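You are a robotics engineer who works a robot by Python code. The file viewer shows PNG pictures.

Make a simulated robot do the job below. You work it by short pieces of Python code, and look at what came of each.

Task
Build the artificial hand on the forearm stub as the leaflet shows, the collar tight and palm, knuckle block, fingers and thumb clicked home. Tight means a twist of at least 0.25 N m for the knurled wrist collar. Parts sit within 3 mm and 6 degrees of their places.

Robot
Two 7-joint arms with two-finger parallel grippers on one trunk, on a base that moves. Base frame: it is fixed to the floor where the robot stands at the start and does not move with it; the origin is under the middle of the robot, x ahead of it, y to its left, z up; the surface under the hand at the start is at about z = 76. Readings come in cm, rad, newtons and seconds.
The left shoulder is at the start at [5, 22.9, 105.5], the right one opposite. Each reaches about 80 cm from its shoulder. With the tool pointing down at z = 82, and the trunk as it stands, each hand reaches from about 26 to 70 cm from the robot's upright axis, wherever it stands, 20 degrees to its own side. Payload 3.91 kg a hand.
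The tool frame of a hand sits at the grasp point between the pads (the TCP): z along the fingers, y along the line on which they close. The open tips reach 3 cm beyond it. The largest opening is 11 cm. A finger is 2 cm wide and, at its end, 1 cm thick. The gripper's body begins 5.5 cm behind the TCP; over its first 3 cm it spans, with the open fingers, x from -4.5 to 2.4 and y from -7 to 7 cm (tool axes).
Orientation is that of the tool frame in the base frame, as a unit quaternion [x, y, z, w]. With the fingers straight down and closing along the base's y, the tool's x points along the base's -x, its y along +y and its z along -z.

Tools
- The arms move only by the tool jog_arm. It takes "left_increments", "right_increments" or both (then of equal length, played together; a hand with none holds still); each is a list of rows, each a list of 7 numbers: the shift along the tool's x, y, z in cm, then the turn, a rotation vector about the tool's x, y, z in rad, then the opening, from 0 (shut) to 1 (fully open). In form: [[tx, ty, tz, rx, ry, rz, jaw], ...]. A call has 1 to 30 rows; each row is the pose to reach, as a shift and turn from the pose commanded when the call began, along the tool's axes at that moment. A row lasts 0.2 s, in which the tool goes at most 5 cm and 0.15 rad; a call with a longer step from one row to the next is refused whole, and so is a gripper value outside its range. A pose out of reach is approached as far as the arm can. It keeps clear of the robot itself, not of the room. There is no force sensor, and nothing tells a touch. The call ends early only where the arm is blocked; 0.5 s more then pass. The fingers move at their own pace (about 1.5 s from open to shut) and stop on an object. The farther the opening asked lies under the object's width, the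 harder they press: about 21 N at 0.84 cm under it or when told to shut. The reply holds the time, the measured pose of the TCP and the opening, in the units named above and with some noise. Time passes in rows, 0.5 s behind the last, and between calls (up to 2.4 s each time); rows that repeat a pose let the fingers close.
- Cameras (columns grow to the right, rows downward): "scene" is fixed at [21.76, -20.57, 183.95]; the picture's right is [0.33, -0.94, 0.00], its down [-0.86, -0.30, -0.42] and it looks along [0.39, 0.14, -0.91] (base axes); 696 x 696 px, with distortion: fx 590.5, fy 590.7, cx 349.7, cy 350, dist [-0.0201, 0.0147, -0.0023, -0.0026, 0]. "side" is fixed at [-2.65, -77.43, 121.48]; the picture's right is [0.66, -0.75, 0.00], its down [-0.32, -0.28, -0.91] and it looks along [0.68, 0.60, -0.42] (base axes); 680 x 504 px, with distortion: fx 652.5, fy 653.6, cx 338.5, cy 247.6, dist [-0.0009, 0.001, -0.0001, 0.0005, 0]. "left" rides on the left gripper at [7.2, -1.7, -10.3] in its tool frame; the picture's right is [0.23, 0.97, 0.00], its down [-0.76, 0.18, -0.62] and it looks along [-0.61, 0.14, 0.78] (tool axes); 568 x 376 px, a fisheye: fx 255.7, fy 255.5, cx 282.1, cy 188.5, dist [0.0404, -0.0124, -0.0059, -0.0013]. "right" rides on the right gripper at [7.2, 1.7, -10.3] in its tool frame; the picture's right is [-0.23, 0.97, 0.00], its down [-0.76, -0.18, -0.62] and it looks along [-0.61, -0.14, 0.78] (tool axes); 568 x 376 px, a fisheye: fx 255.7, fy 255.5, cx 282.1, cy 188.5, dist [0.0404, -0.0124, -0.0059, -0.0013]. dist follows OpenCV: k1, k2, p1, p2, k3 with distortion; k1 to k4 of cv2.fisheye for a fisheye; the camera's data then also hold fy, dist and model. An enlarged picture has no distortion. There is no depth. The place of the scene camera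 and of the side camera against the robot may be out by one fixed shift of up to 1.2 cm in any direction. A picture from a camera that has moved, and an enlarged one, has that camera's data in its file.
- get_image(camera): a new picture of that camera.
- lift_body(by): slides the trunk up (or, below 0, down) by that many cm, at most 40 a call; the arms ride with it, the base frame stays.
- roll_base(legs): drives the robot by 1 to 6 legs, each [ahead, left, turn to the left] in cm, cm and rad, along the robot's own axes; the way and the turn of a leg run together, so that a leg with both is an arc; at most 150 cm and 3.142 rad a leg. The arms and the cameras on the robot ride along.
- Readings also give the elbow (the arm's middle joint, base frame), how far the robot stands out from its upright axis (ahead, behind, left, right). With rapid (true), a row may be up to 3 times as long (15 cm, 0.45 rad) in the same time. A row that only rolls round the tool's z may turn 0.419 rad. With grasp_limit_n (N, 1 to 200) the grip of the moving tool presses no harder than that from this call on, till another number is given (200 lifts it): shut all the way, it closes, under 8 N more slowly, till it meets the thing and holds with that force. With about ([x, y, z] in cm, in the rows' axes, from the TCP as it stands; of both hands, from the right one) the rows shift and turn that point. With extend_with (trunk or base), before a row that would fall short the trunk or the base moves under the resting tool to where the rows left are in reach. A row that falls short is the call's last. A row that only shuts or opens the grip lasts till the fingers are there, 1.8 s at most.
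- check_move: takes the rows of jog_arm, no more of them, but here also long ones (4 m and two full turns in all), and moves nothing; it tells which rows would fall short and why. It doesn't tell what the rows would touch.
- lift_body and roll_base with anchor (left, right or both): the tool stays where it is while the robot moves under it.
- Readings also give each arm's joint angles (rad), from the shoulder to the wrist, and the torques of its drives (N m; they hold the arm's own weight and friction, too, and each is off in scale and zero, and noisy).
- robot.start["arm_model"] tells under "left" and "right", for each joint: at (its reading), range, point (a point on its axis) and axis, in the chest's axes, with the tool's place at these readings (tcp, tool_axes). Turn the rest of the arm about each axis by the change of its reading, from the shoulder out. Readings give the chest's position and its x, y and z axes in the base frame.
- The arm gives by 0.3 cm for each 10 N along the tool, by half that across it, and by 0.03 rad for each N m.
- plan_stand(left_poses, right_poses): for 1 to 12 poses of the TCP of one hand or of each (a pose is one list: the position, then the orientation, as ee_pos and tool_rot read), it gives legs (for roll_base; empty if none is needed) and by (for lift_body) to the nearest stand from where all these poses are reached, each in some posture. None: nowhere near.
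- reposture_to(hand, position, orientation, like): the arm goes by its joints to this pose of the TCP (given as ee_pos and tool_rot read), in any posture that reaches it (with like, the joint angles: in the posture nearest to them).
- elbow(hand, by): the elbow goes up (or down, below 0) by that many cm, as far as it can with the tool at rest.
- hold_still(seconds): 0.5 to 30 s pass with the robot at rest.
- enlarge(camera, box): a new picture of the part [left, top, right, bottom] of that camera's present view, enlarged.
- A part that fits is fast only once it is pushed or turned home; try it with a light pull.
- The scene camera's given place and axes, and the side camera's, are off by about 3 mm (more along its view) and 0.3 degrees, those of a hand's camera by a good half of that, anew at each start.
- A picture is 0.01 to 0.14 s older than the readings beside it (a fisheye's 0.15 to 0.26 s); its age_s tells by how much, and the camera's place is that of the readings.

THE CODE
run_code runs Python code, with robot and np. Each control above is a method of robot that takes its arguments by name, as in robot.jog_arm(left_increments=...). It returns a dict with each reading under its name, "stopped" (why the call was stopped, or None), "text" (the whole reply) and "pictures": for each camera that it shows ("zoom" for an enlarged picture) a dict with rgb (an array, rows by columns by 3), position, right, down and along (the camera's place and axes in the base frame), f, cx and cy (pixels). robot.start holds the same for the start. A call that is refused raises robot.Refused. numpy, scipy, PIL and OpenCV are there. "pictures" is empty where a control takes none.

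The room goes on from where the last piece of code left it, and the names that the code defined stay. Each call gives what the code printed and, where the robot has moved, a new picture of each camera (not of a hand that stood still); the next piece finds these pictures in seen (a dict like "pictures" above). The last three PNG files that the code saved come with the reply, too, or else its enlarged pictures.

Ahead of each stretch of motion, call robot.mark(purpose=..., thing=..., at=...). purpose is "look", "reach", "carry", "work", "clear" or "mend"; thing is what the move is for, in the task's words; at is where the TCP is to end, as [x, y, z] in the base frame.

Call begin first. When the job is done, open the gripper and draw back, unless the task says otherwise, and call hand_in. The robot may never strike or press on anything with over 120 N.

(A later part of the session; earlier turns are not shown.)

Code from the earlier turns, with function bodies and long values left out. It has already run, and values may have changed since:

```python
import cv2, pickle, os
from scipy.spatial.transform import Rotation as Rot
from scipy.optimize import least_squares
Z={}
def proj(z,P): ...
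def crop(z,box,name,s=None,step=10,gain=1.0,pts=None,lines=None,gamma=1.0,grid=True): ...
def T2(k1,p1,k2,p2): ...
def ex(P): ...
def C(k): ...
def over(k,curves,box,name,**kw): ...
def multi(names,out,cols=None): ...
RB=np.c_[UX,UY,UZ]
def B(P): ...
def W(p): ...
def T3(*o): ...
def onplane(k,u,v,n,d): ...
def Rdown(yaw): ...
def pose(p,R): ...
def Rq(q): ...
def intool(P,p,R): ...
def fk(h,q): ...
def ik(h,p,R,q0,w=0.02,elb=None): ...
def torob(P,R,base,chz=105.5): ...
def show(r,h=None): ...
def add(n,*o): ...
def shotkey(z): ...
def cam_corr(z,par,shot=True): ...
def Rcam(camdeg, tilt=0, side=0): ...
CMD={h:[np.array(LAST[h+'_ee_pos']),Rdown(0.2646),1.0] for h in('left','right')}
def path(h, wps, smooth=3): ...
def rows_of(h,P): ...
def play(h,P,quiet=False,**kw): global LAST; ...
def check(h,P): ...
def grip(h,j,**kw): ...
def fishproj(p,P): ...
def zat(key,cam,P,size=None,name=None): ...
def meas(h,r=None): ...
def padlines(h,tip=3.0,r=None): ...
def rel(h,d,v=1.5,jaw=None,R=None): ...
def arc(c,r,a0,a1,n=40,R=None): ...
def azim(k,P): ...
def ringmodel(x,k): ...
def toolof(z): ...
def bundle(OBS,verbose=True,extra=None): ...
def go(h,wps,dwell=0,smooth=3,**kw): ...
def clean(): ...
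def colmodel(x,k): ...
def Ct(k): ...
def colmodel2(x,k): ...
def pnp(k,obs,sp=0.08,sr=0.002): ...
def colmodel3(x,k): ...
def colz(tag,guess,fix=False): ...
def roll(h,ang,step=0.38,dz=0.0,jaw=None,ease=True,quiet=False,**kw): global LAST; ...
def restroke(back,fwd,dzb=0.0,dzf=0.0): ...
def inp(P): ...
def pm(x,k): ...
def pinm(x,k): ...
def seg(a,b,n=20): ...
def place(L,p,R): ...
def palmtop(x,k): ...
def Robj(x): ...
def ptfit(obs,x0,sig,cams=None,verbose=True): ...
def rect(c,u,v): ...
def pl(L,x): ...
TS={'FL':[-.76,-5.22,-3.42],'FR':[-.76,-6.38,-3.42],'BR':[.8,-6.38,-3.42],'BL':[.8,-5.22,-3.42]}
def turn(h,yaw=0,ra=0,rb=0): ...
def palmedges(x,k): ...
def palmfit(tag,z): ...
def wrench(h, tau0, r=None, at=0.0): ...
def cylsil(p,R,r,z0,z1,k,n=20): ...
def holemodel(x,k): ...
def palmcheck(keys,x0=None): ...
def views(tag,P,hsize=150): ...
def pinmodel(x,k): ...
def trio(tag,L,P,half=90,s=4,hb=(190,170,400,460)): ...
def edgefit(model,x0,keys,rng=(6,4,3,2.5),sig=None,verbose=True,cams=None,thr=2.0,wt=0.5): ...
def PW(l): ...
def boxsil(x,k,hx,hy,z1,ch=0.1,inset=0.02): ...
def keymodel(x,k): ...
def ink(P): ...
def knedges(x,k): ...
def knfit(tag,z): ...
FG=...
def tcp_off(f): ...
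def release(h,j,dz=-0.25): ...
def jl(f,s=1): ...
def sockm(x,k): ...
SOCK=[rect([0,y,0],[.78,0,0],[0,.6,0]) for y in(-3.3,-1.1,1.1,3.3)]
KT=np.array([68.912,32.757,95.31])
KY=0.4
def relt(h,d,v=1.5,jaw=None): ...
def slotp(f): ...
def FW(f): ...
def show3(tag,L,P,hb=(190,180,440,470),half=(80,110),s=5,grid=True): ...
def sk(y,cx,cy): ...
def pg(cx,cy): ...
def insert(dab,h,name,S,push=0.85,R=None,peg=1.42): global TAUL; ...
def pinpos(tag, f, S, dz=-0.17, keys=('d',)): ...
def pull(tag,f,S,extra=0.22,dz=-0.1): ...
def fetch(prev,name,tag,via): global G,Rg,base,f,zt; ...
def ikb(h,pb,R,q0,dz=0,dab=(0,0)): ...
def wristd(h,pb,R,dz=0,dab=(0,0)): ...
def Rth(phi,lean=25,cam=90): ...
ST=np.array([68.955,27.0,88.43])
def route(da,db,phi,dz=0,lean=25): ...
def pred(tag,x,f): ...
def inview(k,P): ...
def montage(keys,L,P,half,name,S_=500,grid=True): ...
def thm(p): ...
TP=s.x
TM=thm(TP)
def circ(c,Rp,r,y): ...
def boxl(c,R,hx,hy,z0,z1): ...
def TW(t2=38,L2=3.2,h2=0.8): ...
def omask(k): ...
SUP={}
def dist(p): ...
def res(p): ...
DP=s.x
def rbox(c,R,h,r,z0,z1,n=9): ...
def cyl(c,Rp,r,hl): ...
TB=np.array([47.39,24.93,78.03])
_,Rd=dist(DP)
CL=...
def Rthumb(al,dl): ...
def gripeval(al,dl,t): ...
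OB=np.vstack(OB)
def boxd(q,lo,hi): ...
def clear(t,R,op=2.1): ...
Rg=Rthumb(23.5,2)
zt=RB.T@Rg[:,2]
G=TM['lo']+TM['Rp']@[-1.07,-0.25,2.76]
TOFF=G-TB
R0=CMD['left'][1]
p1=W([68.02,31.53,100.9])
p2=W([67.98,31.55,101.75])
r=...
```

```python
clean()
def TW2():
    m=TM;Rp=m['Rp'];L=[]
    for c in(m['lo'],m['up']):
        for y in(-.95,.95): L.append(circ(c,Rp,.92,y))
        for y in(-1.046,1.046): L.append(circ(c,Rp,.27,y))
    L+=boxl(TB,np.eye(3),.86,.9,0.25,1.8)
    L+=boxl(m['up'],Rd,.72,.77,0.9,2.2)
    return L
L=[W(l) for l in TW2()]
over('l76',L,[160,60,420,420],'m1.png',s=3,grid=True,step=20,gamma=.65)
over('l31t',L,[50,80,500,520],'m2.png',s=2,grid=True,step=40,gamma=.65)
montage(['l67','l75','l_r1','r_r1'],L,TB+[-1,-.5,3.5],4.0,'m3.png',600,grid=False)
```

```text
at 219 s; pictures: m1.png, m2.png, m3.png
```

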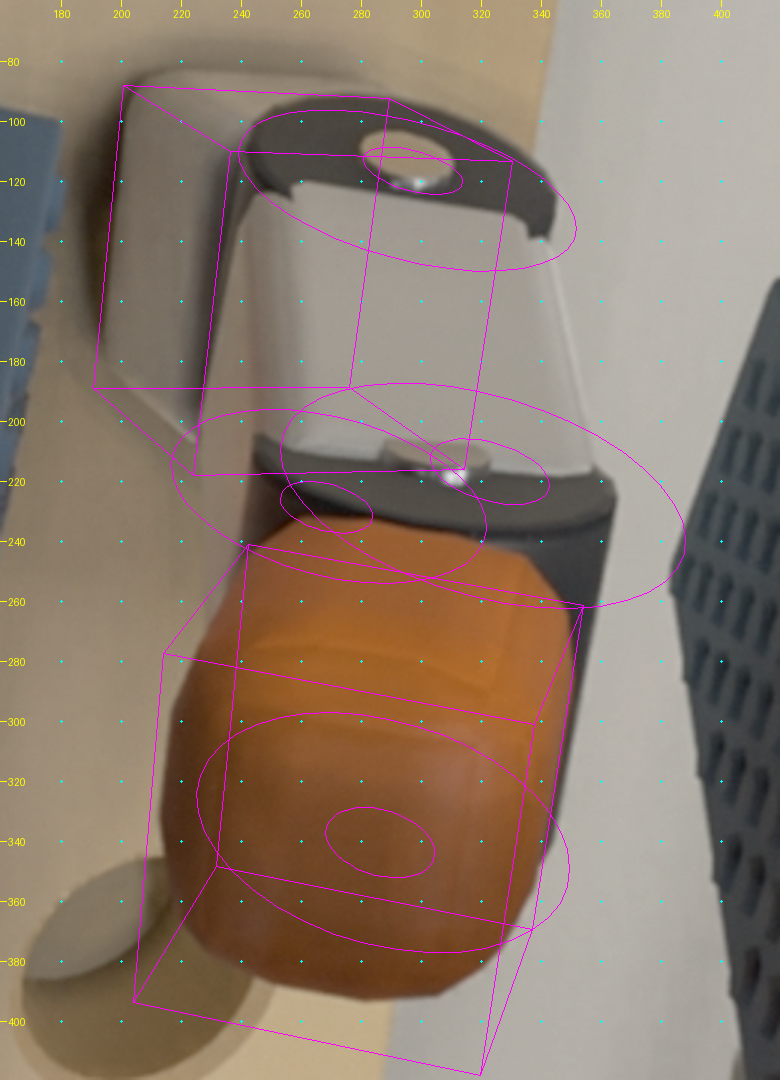

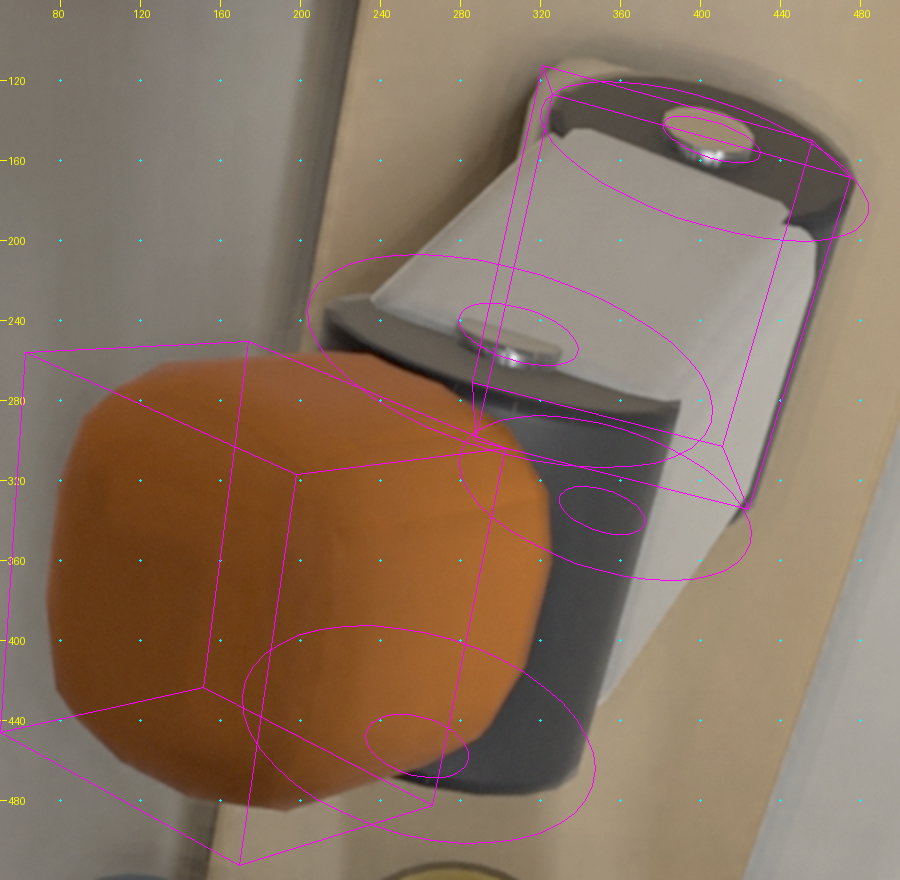

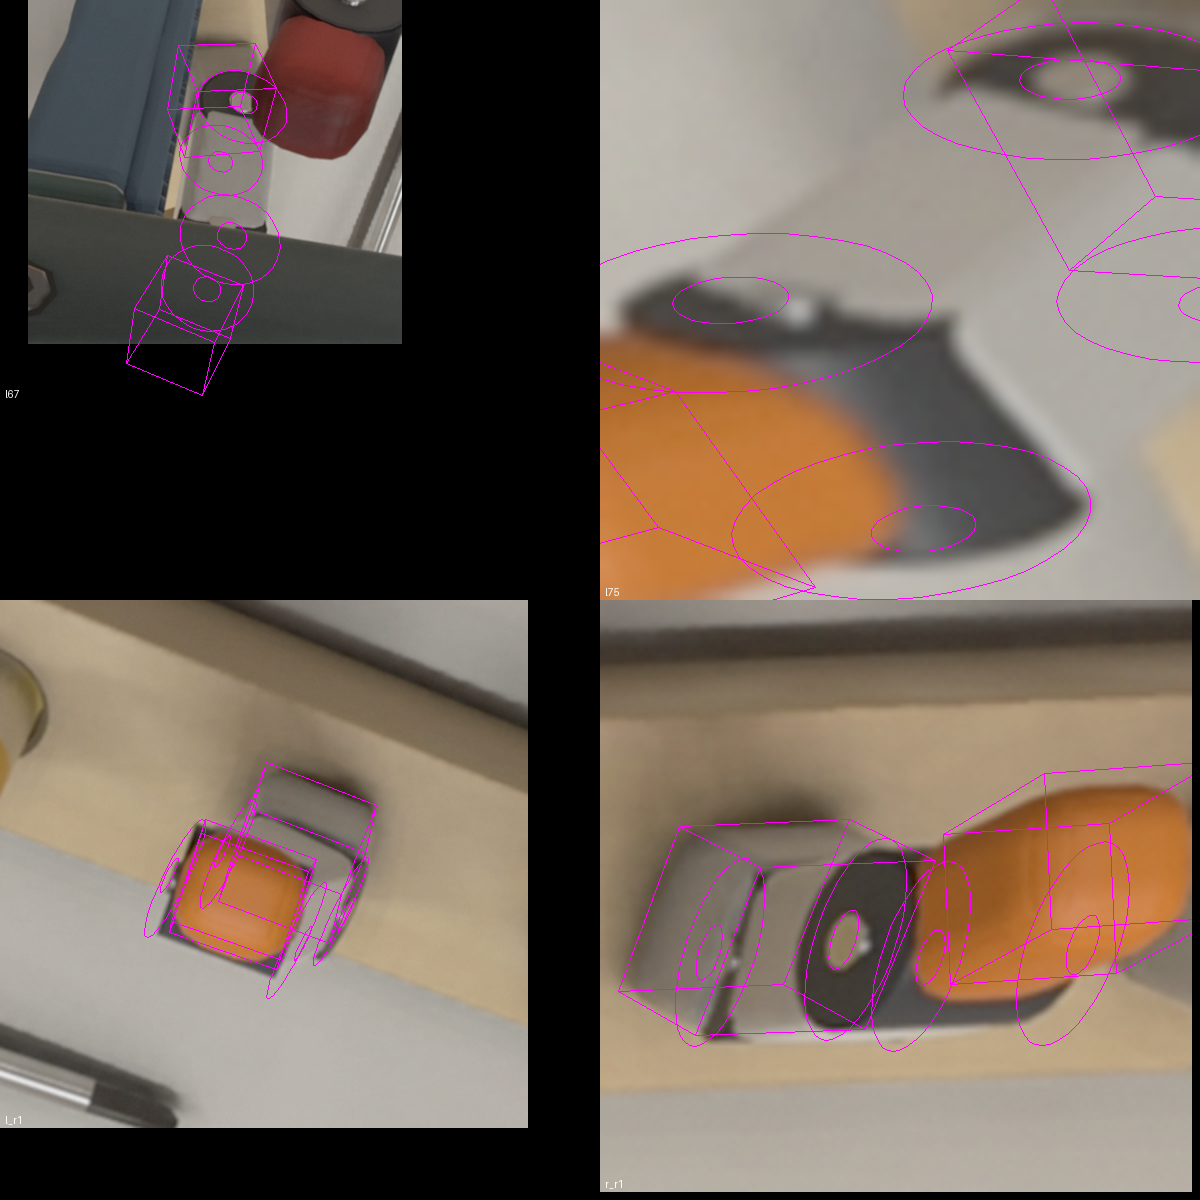

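```python
def thm(p):
    a0,b0,zl,psi,ua,ub,uz,ps2,hp=p[:9]
    Rp=Rot.from_euler('x',psi,degrees=True).as_matrix();R2=Rot.from_euler('x',ps2,degrees=True).as_matrix()
    lo=np.array([a0,b0,78.03+zl]);up=lo+[ua,ub,uz];ax=Rp[:,1];a2=R2[:,1]
    return dict(lo=lo,up=up,ax=ax,Rp=Rp,R2=R2,uo=up-hp*a2,ui=up+hp*a2,lo_o=lo-hp*ax,li=lo+hp*ax)
ob=[('d_r2','uo',203,79.5),('d_r1','uo',413.5,379.5),('s59','uo',374,377),('r_r1','uo',374,261),('l31t','ui',305,244),('l31t','li',404,146),('l30a','li',555,389.5),('l67','li',214,325),('d_r2','lo_o',242,161),('d_r1','lo_o',452.5,461),('l76','li',295.5,111.5),('l76','ui',304.5,211),('l67','ui',195,447)]
def res(p):
    m=thm(p);sh={'l76':p[9:12],'l31t':p[12:15],'l67':p[15:18]}
    return np.r_[np.concatenate([(proj(C(k),W(m[n]+sh.get(k,0)))-[u,v])*np.linalg.norm(C(k)['position']-W(m[n]))/Z[k]['f'] for k,n,u,v in ob]),0.2*p[9:]]
s=least_squares(res,[47.4,24.9,2,12,-1,-.6,2.7,2,1.0]+[0]*9);print(s.x,np.round(s.fun[:-9],2));TP2=s.x;TM=thm(TP2)
def res(p):
    V,R=dist(p);o=[]
    for k,(D,h,sc) in SUP.items():
        uv=proj(C(k),W(V));s_=Z[k]['f']/((W(V)-C(k)['position'])@C(k)['along'])
        o.append((((uv@D.T)+p[6]*s_[:,None]).max(0)-h)/sc*(.4 if k=='l31t' else 1))
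    return np.r_[np.concatenate(o),0.02*p[2]]
s=least_squares(res,[35,2,0,2.4,.75,.8,.35],loss='soft_l1',f_scale=.03);print(s.x,np.abs(s.fun).mean());DP=s.x;_,Rd=dist(DP)
def TW2():
    m=TM;L=[]
    for c,Rp in((m['lo'],m['Rp']),(m['up'],m['R2'])):
        for y in(-.92,.92): L.append(circ(c,Rp,.87,y))
        for y in(-TP2[8],TP2[8]): L.append(circ(c,Rp,.27,y))
    L+=boxl(TB,np.eye(3),.86,.9,0.25,1.8)
    L+=boxl(m['up'],Rd,abs(DP[4]-DP[6])+DP[6],abs(DP[5]-DP[6])+DP[6],0.9,DP[3])
    return L
over('l76',[W(l+TP2[9:12]) for l in TW2()],[160,60,420,420],'m1.png',s=3,grid=False,gamma=.65)
montage(['d_r2','l30a','l_r1','r_r1'],[W(l) for l in TW2()],TB+[-1,-.5,3.5],4.0,'m3.png',600,grid=False)
```

```text
[47.407 24.896  1.859  4.335 -1.002 -0.743  2.734 -5.864  0.983  0.05  -0.003  0.074 -0.005 -0.009 -0.026  0.012 -0.124  0.124] [-0.   -0.01  0.01  0.    0.03  0.    0.01 -0.01 -0.01  0.    0.01 -0.   -0.01  0.03  0.   -0.   -0.02 -0.   -0.01  0.01 -0.02  0.02  0.01 -0.02 -0.   -0.  ]
[32.003 -0.324  0.403  2.394  0.719  0.782  0.329] 0.0338786551815799
at 219 s; pictures: m1.png, m3.png
```

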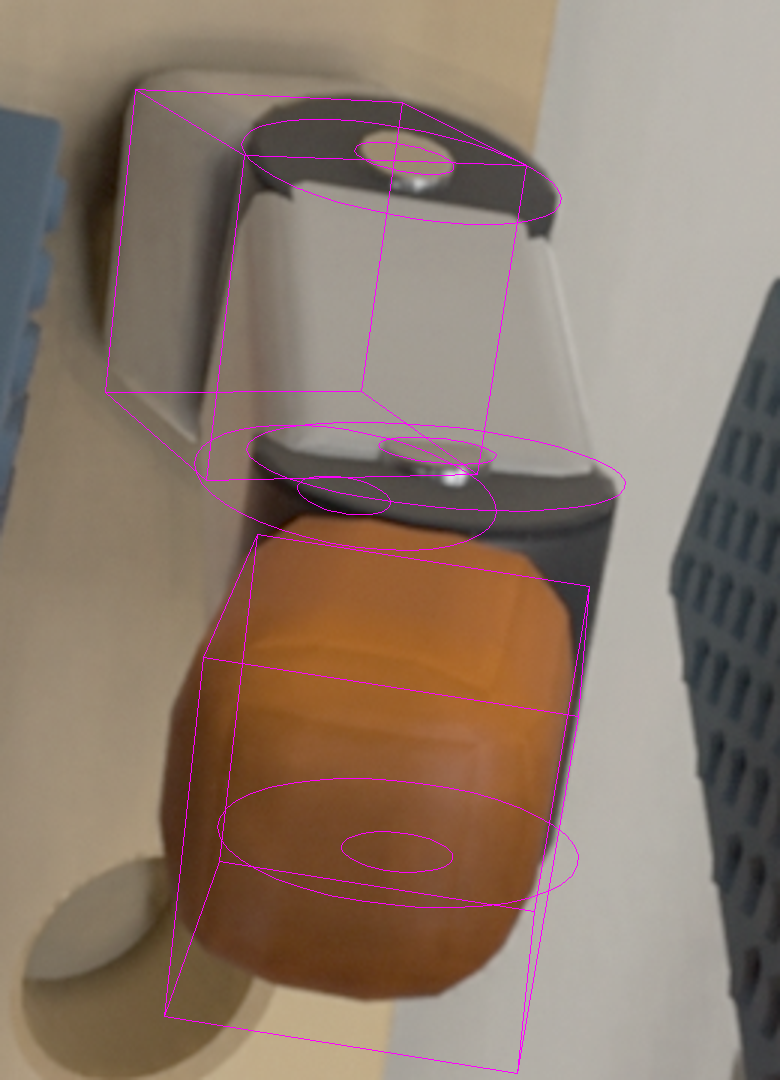

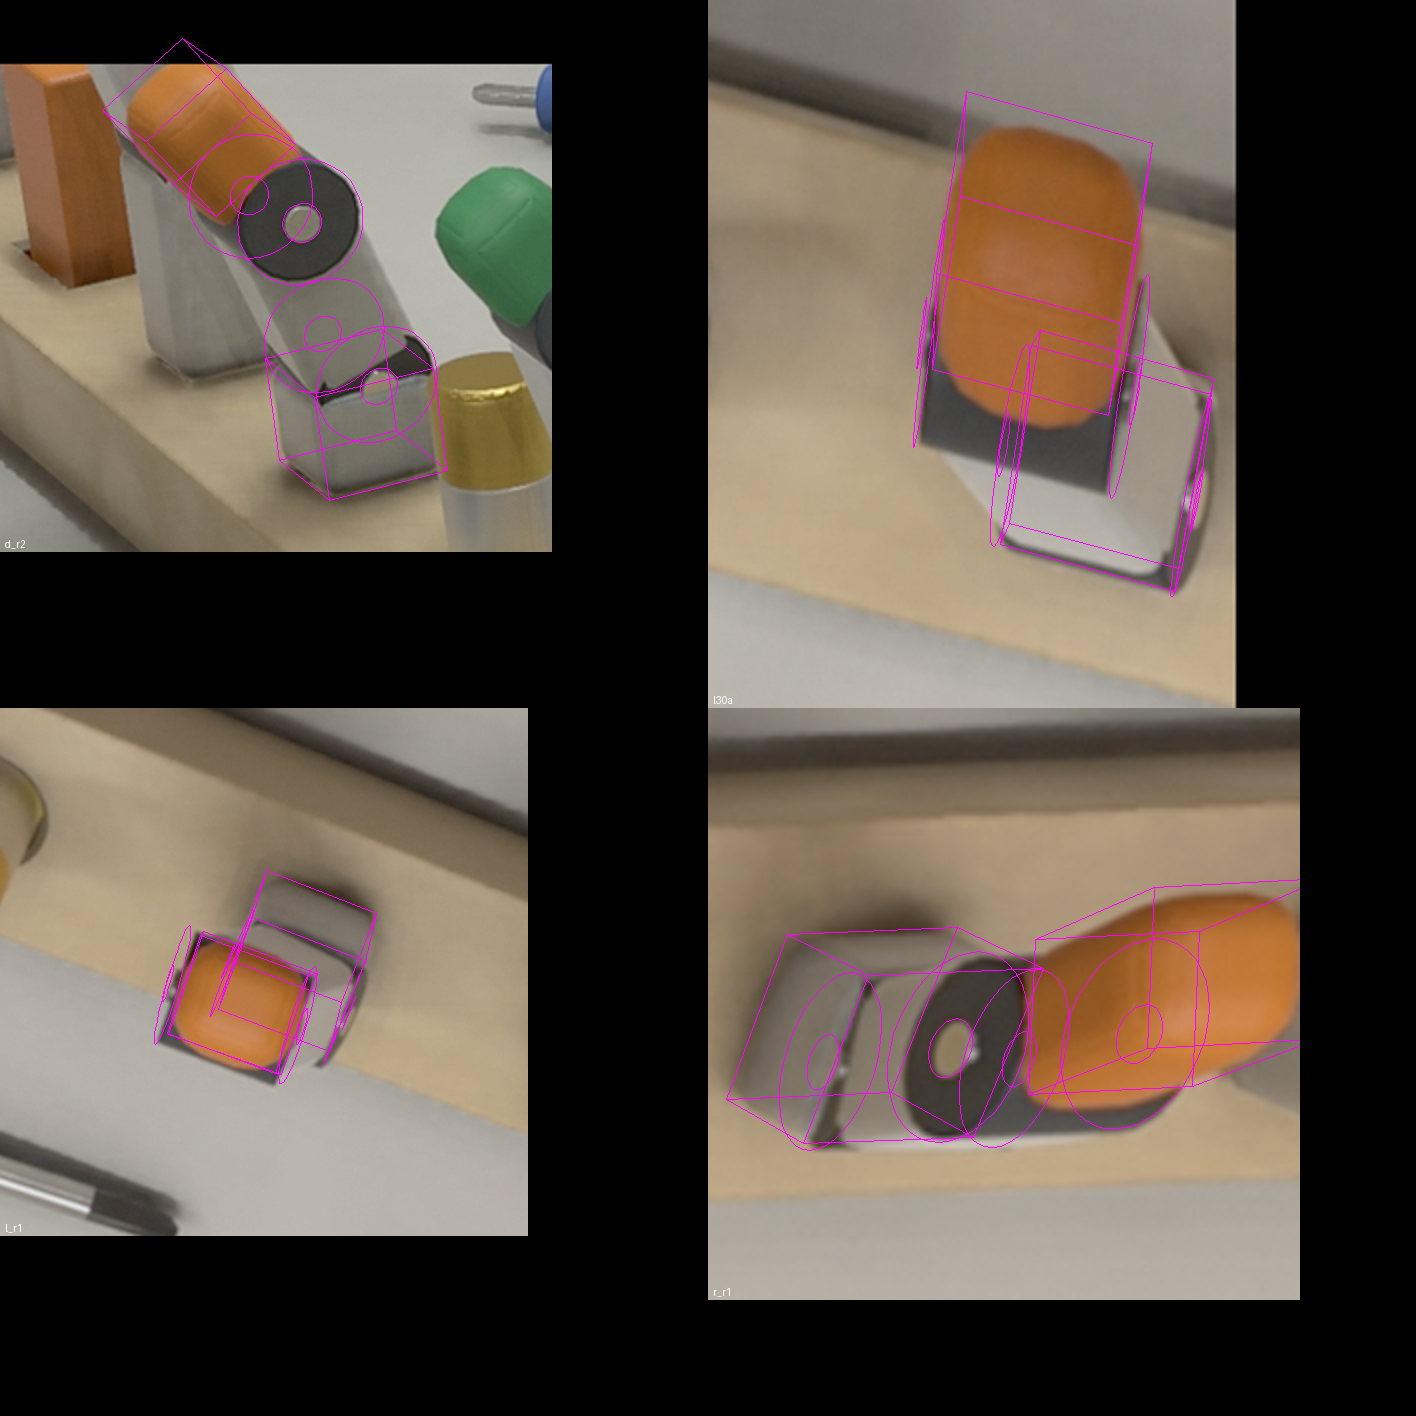

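```python
Rg=Rcam(90,side=-22)@Rot.from_euler('y',14,degrees=True).as_matrix();zt=RB.T@Rg[:,2];print(RB.T@Rg)
G=np.array([46.33,23.96,82.68]);TOFF=G-TB
print(TOFF,clear(G-TB+ST,RB.T@Rg),clear(G-TB+ST+[0,0,2.4],RB.T@Rg),np.degrees(Rot.from_matrix(CMD['left'][1].T@Rg).as_rotvec()))
r=play('left',[(W(G),Rg,0.31),(W(G),Rg,0.28),(W(G),Rg,0.0),(W(G),Rg,0.0),(W(G),Rg,0.0)])
zat('l77','left',W(G),150,'l.png');clean()
print([proj(C('l77'),W(TM[n])) for n in('li','ui')])
over('l77',[W(l) for l in TW2()],[120,40,460,440],'m1.png',s=3,grid=True,step=20,gamma=.65)
```

```text
[[-0.091  0.927  0.363]
 [ 0.97  -0.     0.242]
 [ 0.224  0.375 -0.9  ]]
[-1.06 -0.97  4.65] [0.59 1.63 2.61] [0.59 1.53 3.4 ] [ 2.149  0.457 -4.575]
left bench [46.278 23.977 82.82 ] cam yaw 95.31 z [ 0.367  0.24  -0.899] open 1.96 
  q [1.628, 0.677, -1.862, 2.288, 1.072, -1.625, 0.129] tau [10.81, -0.01, 6.59, 1.61, 0.13, -0.16, 0.01] elbow [ 38.652  48.811 106.72 ]
clock 220.6 stopped None
  err bench [-0.052  0.017  0.14 ] rot mrad [-2.155 -3.259 -1.19 ]
[array([307.588, 110.713]), array([311.241, 205.738])]
at 221 s; pictures: scene, left, side, m1.png
```

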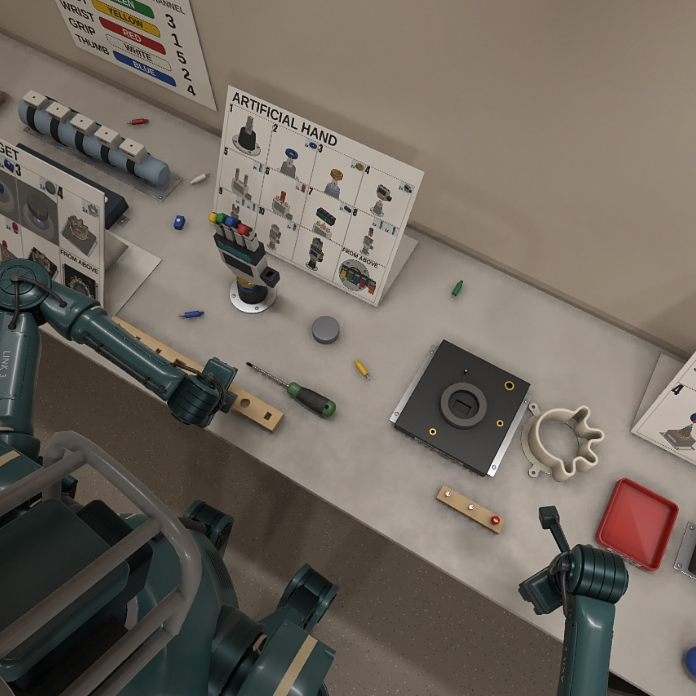

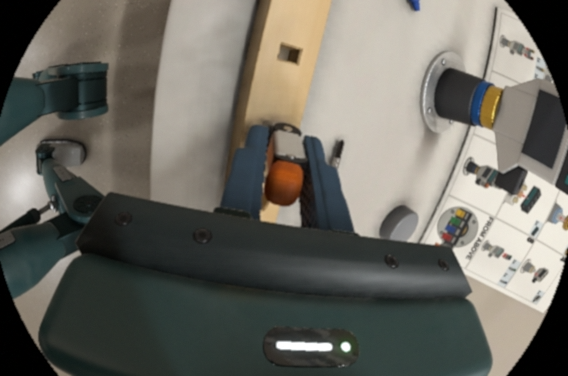

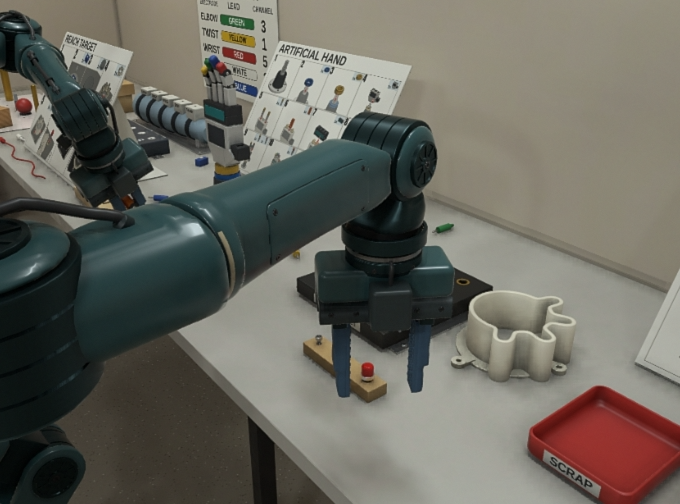

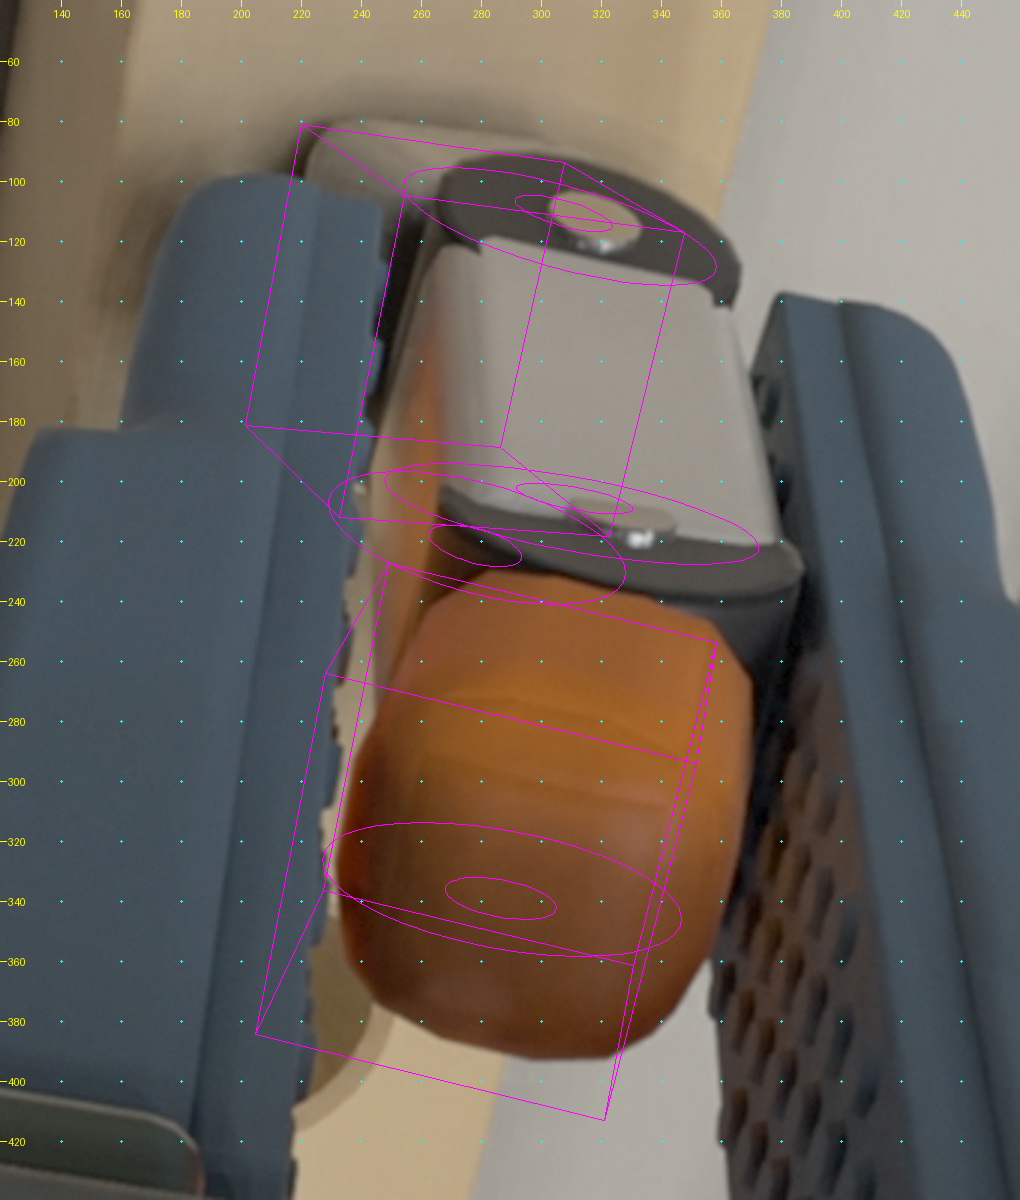

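```python
Hv=ST+TOFF+[-0.05,-0.25,2.45]
robot.mark(purpose='carry',thing='thumb',at=[float(v) for v in W(ST+TOFF)])
P=path('left',[rel('left',[0,0,2.6],0.9),rel('left',[0.8,0,6.5],2.6),(W([57,24,95.3]),None,None,4.0),(W(Hv+[-4.5,-1.3,0.6]),None,None,2.6),(W(Hv+[-1,-0.6,0.3]),None,None,1.4),(W(Hv),None,None,0.7)])
t=robot.check_move(left_increments=rows_of('left',P))['text'];print(t)
print(np.min([clear(B(p[0]),RB.T@Rg) for p in P],0))
if 'every row' in t:
    r=play('left',P+[P[-1]]*2);TAUL=r['left_joint torques']
    tag='78';views(tag,ST+[0,0,1.0],150);clean()
    TLOC=[l-TB for l in TW2()]+boxl(np.zeros(3),np.eye(3),.57,.39,-1.25,.25)
    TSK=[PW(np.array([TS[k] for k in('FL','FR','BR','BL','FL')]))]
    xg=[*(ST+[0,-0.25,2.4]),0,0,0]
    show3(tag,lambda k:pl(TLOC,xg)+TSK+pl(SOCK,[*KT,KY,0,0]),ST,hb=(170,130,420,420))
```

```text
every row is in reach
[0.84 1.78 3.49]
left bench [67.966 25.963 95.62 ] cam yaw 95.29 z [ 0.363  0.241 -0.9  ] open 1.96 
  q [1.784, 0.494, -1.67, 1.41, 1.306, -1.567, -0.618] tau [16.17, -0.05, 8.52, -1.02, -0.69, 0.08, 0.07] elbow [ 40.891  43.397 111.35 ]
clock 224.5 stopped None
  err bench [0.121 0.183 0.09 ] rot mrad [-1.28   1.009 -0.48 ]
at 225 s; pictures: scene, left, side, m1.png, m2.png, m3.png
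```

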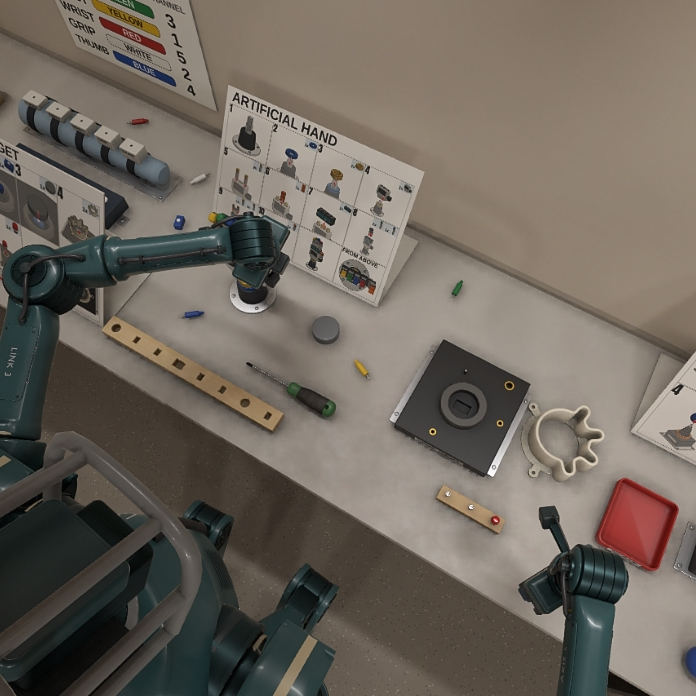

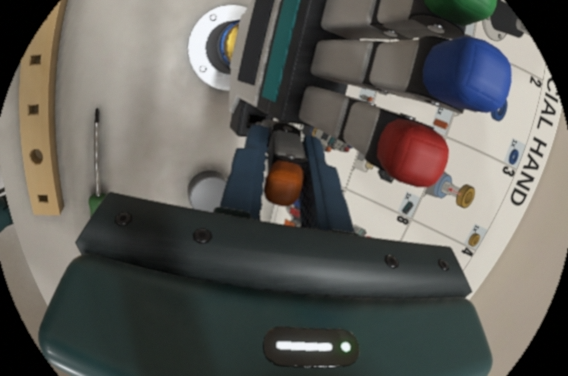

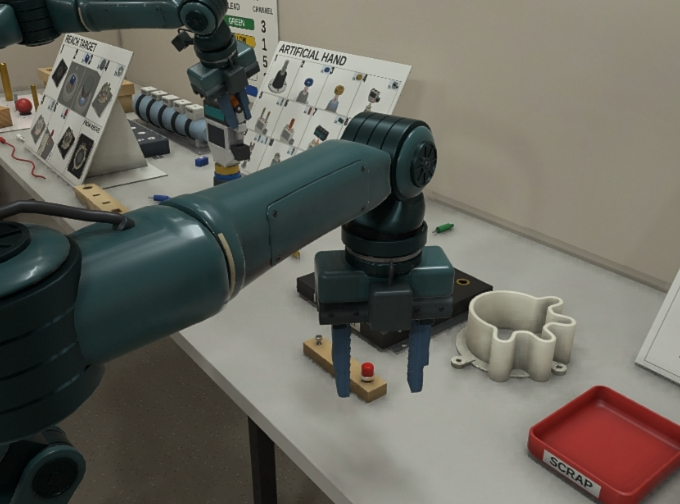

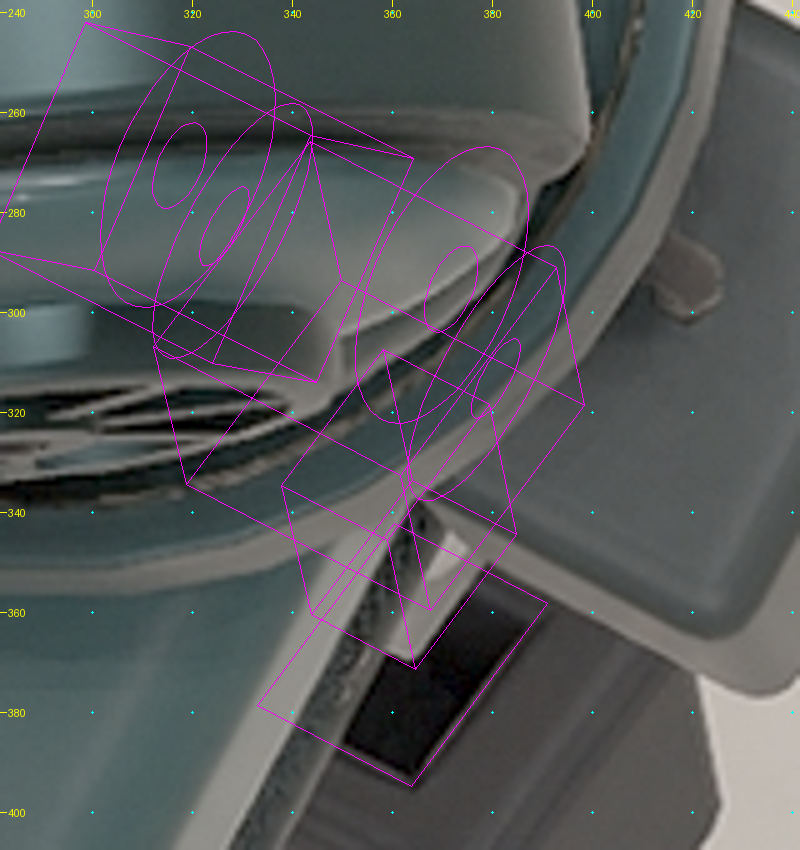

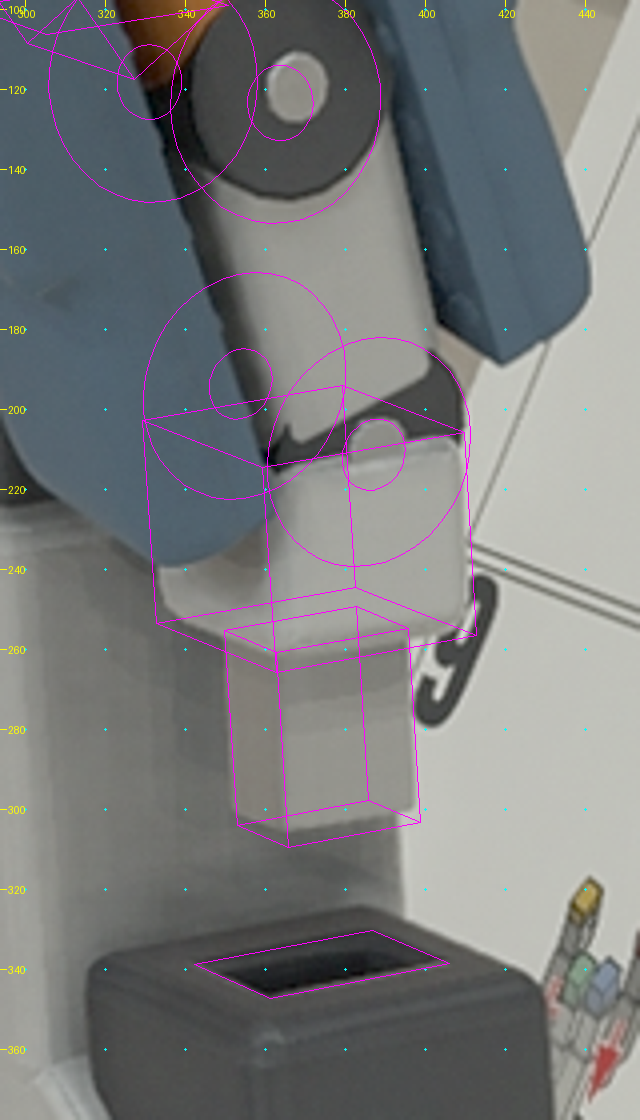

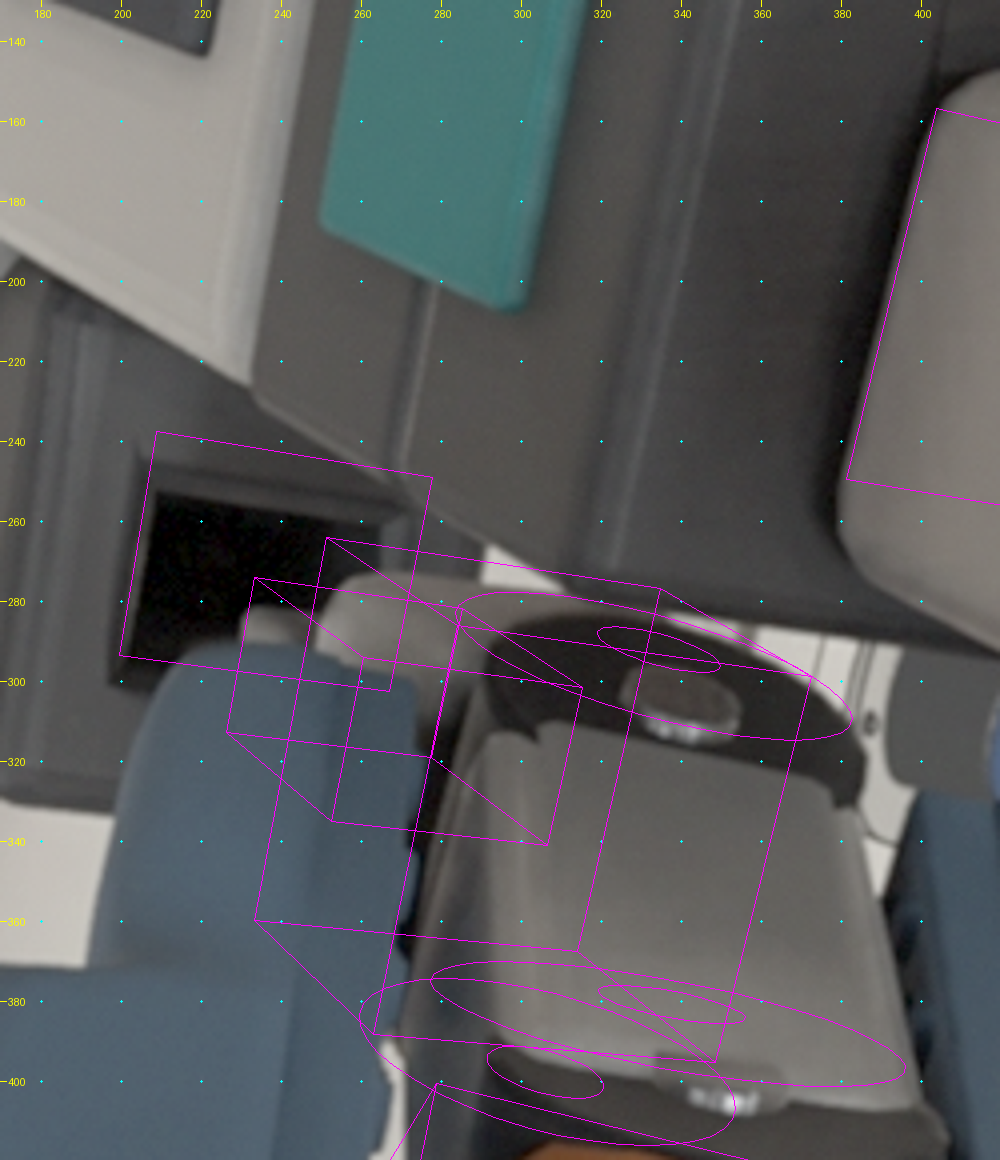

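```python
pnp('l78',[(PW(np.array(TS['FL'])),204,243),(PW(np.array(TS['FR'])),196.5,301),(PW(np.array(TS['BL'])),271.5,255.5)],sp=0.12)
lp={n:TM[n]-TB for n in('uo','ui','lo_o','li')}
obs=[('s78',pg(-1,-1),364,369.5),
('d78',pg(-1,-1),363.5,305.5),('d78',pg(1,-1),397.5,300),('d78',pg(-1,1),351.5,300.5),('d78',lp['uo'],368,119.3),('d78',lp['lo_o'],388,210),
('l78',pg(-1,1),230.5,280.5),('l78',lp['li'],339.5,304.5),('l78',lp['ui'],349,399)]
x=ptfit(obs,xg,[1,1,1,1,2,2])
pe=B(W(x[:3])+Robj(x)@[0,0,-1.25]);print('peg end - socket',pe-ST,'base',x[:3]-ST)
x2=ptfit(obs[:4]+obs[6:7],xg,[1,1,1,1,2,2]);print(B(W(x2[:3])+Robj(x2)@[0,0,-1.25])-ST)
show3(tag,lambda k:pl(TLOC,x)+TSK,ST,hb=(170,200,420,440),grid=False)
```

```text
pnp [0.054 0.137 0.034] [ 0.705 -0.612  0.078] [ 0.2  1.2 -1.5 -1.2  1.5 -0.2]
ptfit [68.986 26.746 90.936 -2.118  1.185  2.484] res [-1.5  0.1  0.3 -0.2 -0.   1.   0.2 -1.3  1.7 -0.1  1.6 -1.5  0.2 -0.1 -0.9  0.7 -0.7 -1.1]
peg end - socket [-0.024 -0.228  1.258] base [ 0.031 -0.254  2.506]
ptfit [68.95  26.781 90.937 -0.223  0.02   0.475] res [-0.8 -0.1  1.1  0.2  0.1 -0.2  0.2 -0.3 -0.6 -0.1]
[-0.015 -0.218  1.257]
at 225 s; pictures: m1.png, m2.png, m3.png
```

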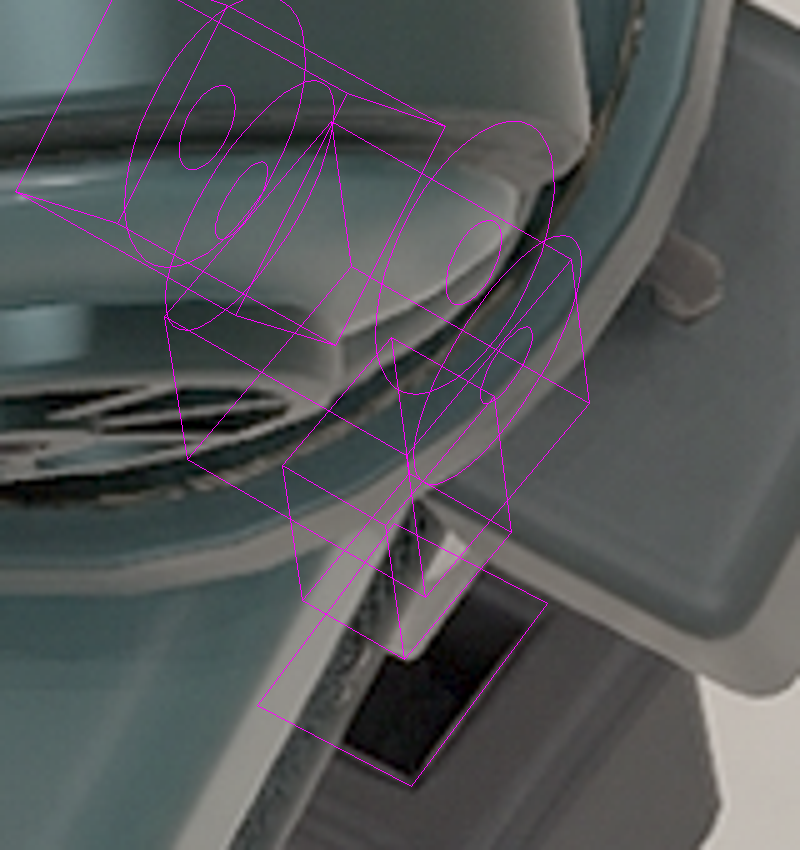

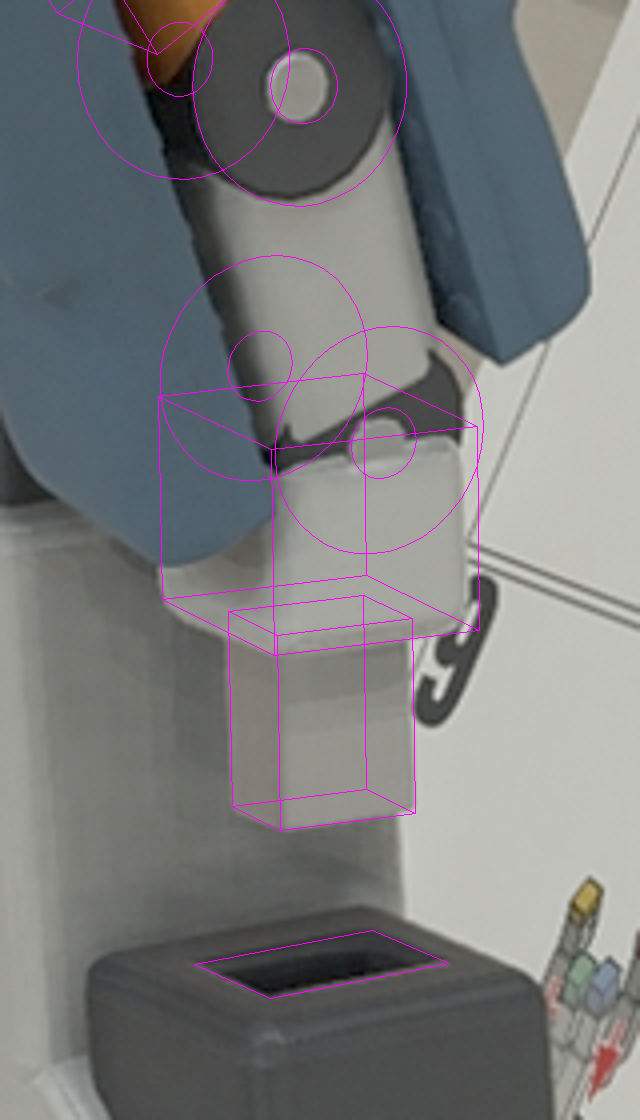

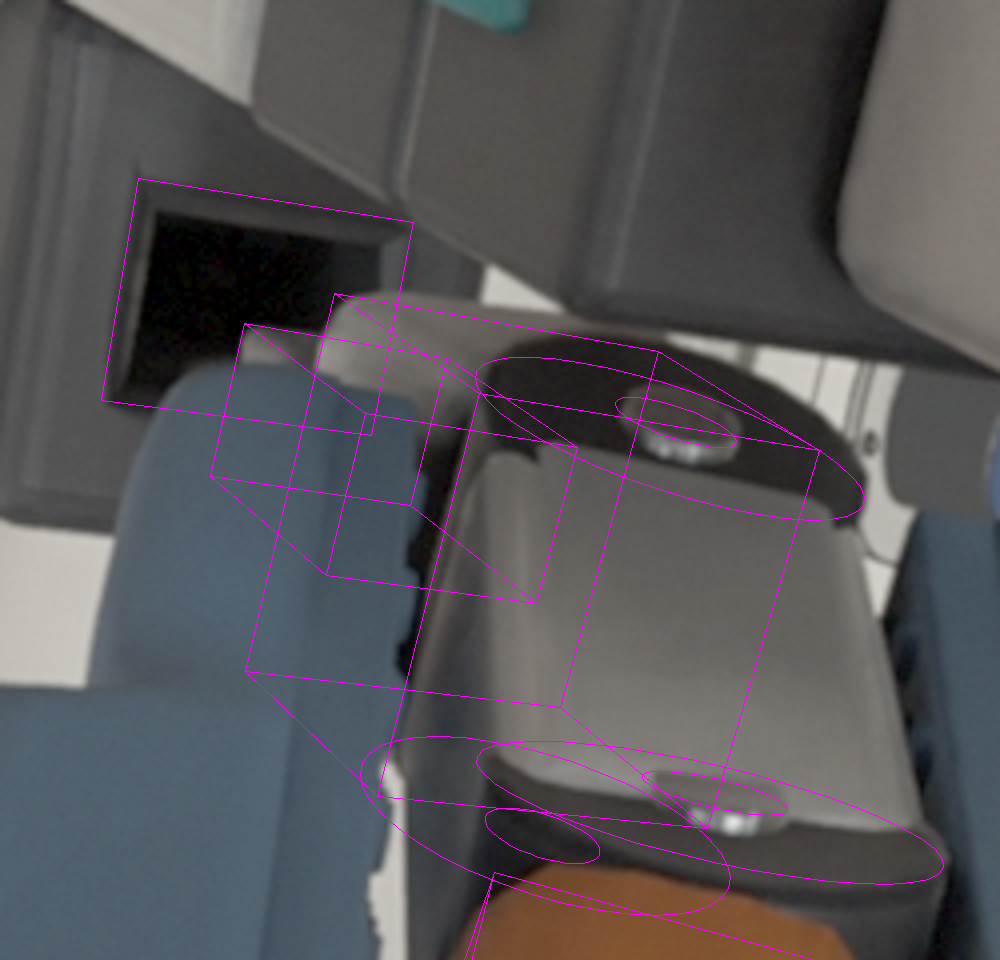

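```python
S=ST
ok=insert([0.10,0.29],1.26,'thumb',ST,push=0.95);print(ok)
tag='79';views(tag,ST+[0,0,0.5],150);clean()
xs=[*(ST+[0,0,-0.15]),0,0,1]
show3(tag,lambda k:pl(TLOC,xs)+TSK,ST,hb=(170,200,420,440),grid=False);os.remove('m1.png')
c=proj(C('d79'),W(ST)).astype(int)
over('d79',[],[c[0]-100,c[1]-110,c[0]+100,c[1]+50],'m1.png',s=5,grid=False,gamma=.6)
```

```text
left bench [67.758 25.984 94.03 ] cam yaw 95.28 z [ 0.366  0.238 -0.9  ] open 1.96 
  q [1.754, 0.51, -1.679, 1.435, 1.279, -1.541, -0.599] tau [13.93, 0.69, 6.79, -0.99, -0.25, -0.31, 0.01] elbow [ 41.072  44.146 110.66 ]
clock 226.3 stopped None
  err bench [-0.187 -0.086  0.31 ] rot mrad [-3.688 -2.056 -1.331]
F [ 0.757 -1.184  4.047]
left bench [67.719 26.027 92.9  ] cam yaw 95.41 z [ 0.378  0.242 -0.893] open 1.95 
  q [1.745, 0.51, -1.703, 1.443, 1.265, -1.513, -0.579] tau [6.49, 0.49, 0.97, -0.75, 0.91, 0.07, 0.07] elbow [ 40.993  44.395 110.43 ]
clock 227.8 stopped None
  err bench [-0.249 -0.007  1.   ] rot mrad [  1.078 -15.907  -2.39 ]
F [-3.079 -1.791 20.495]
True
at 228 s; pictures: scene, left, side, m2.png, m3.png, m1.png
```

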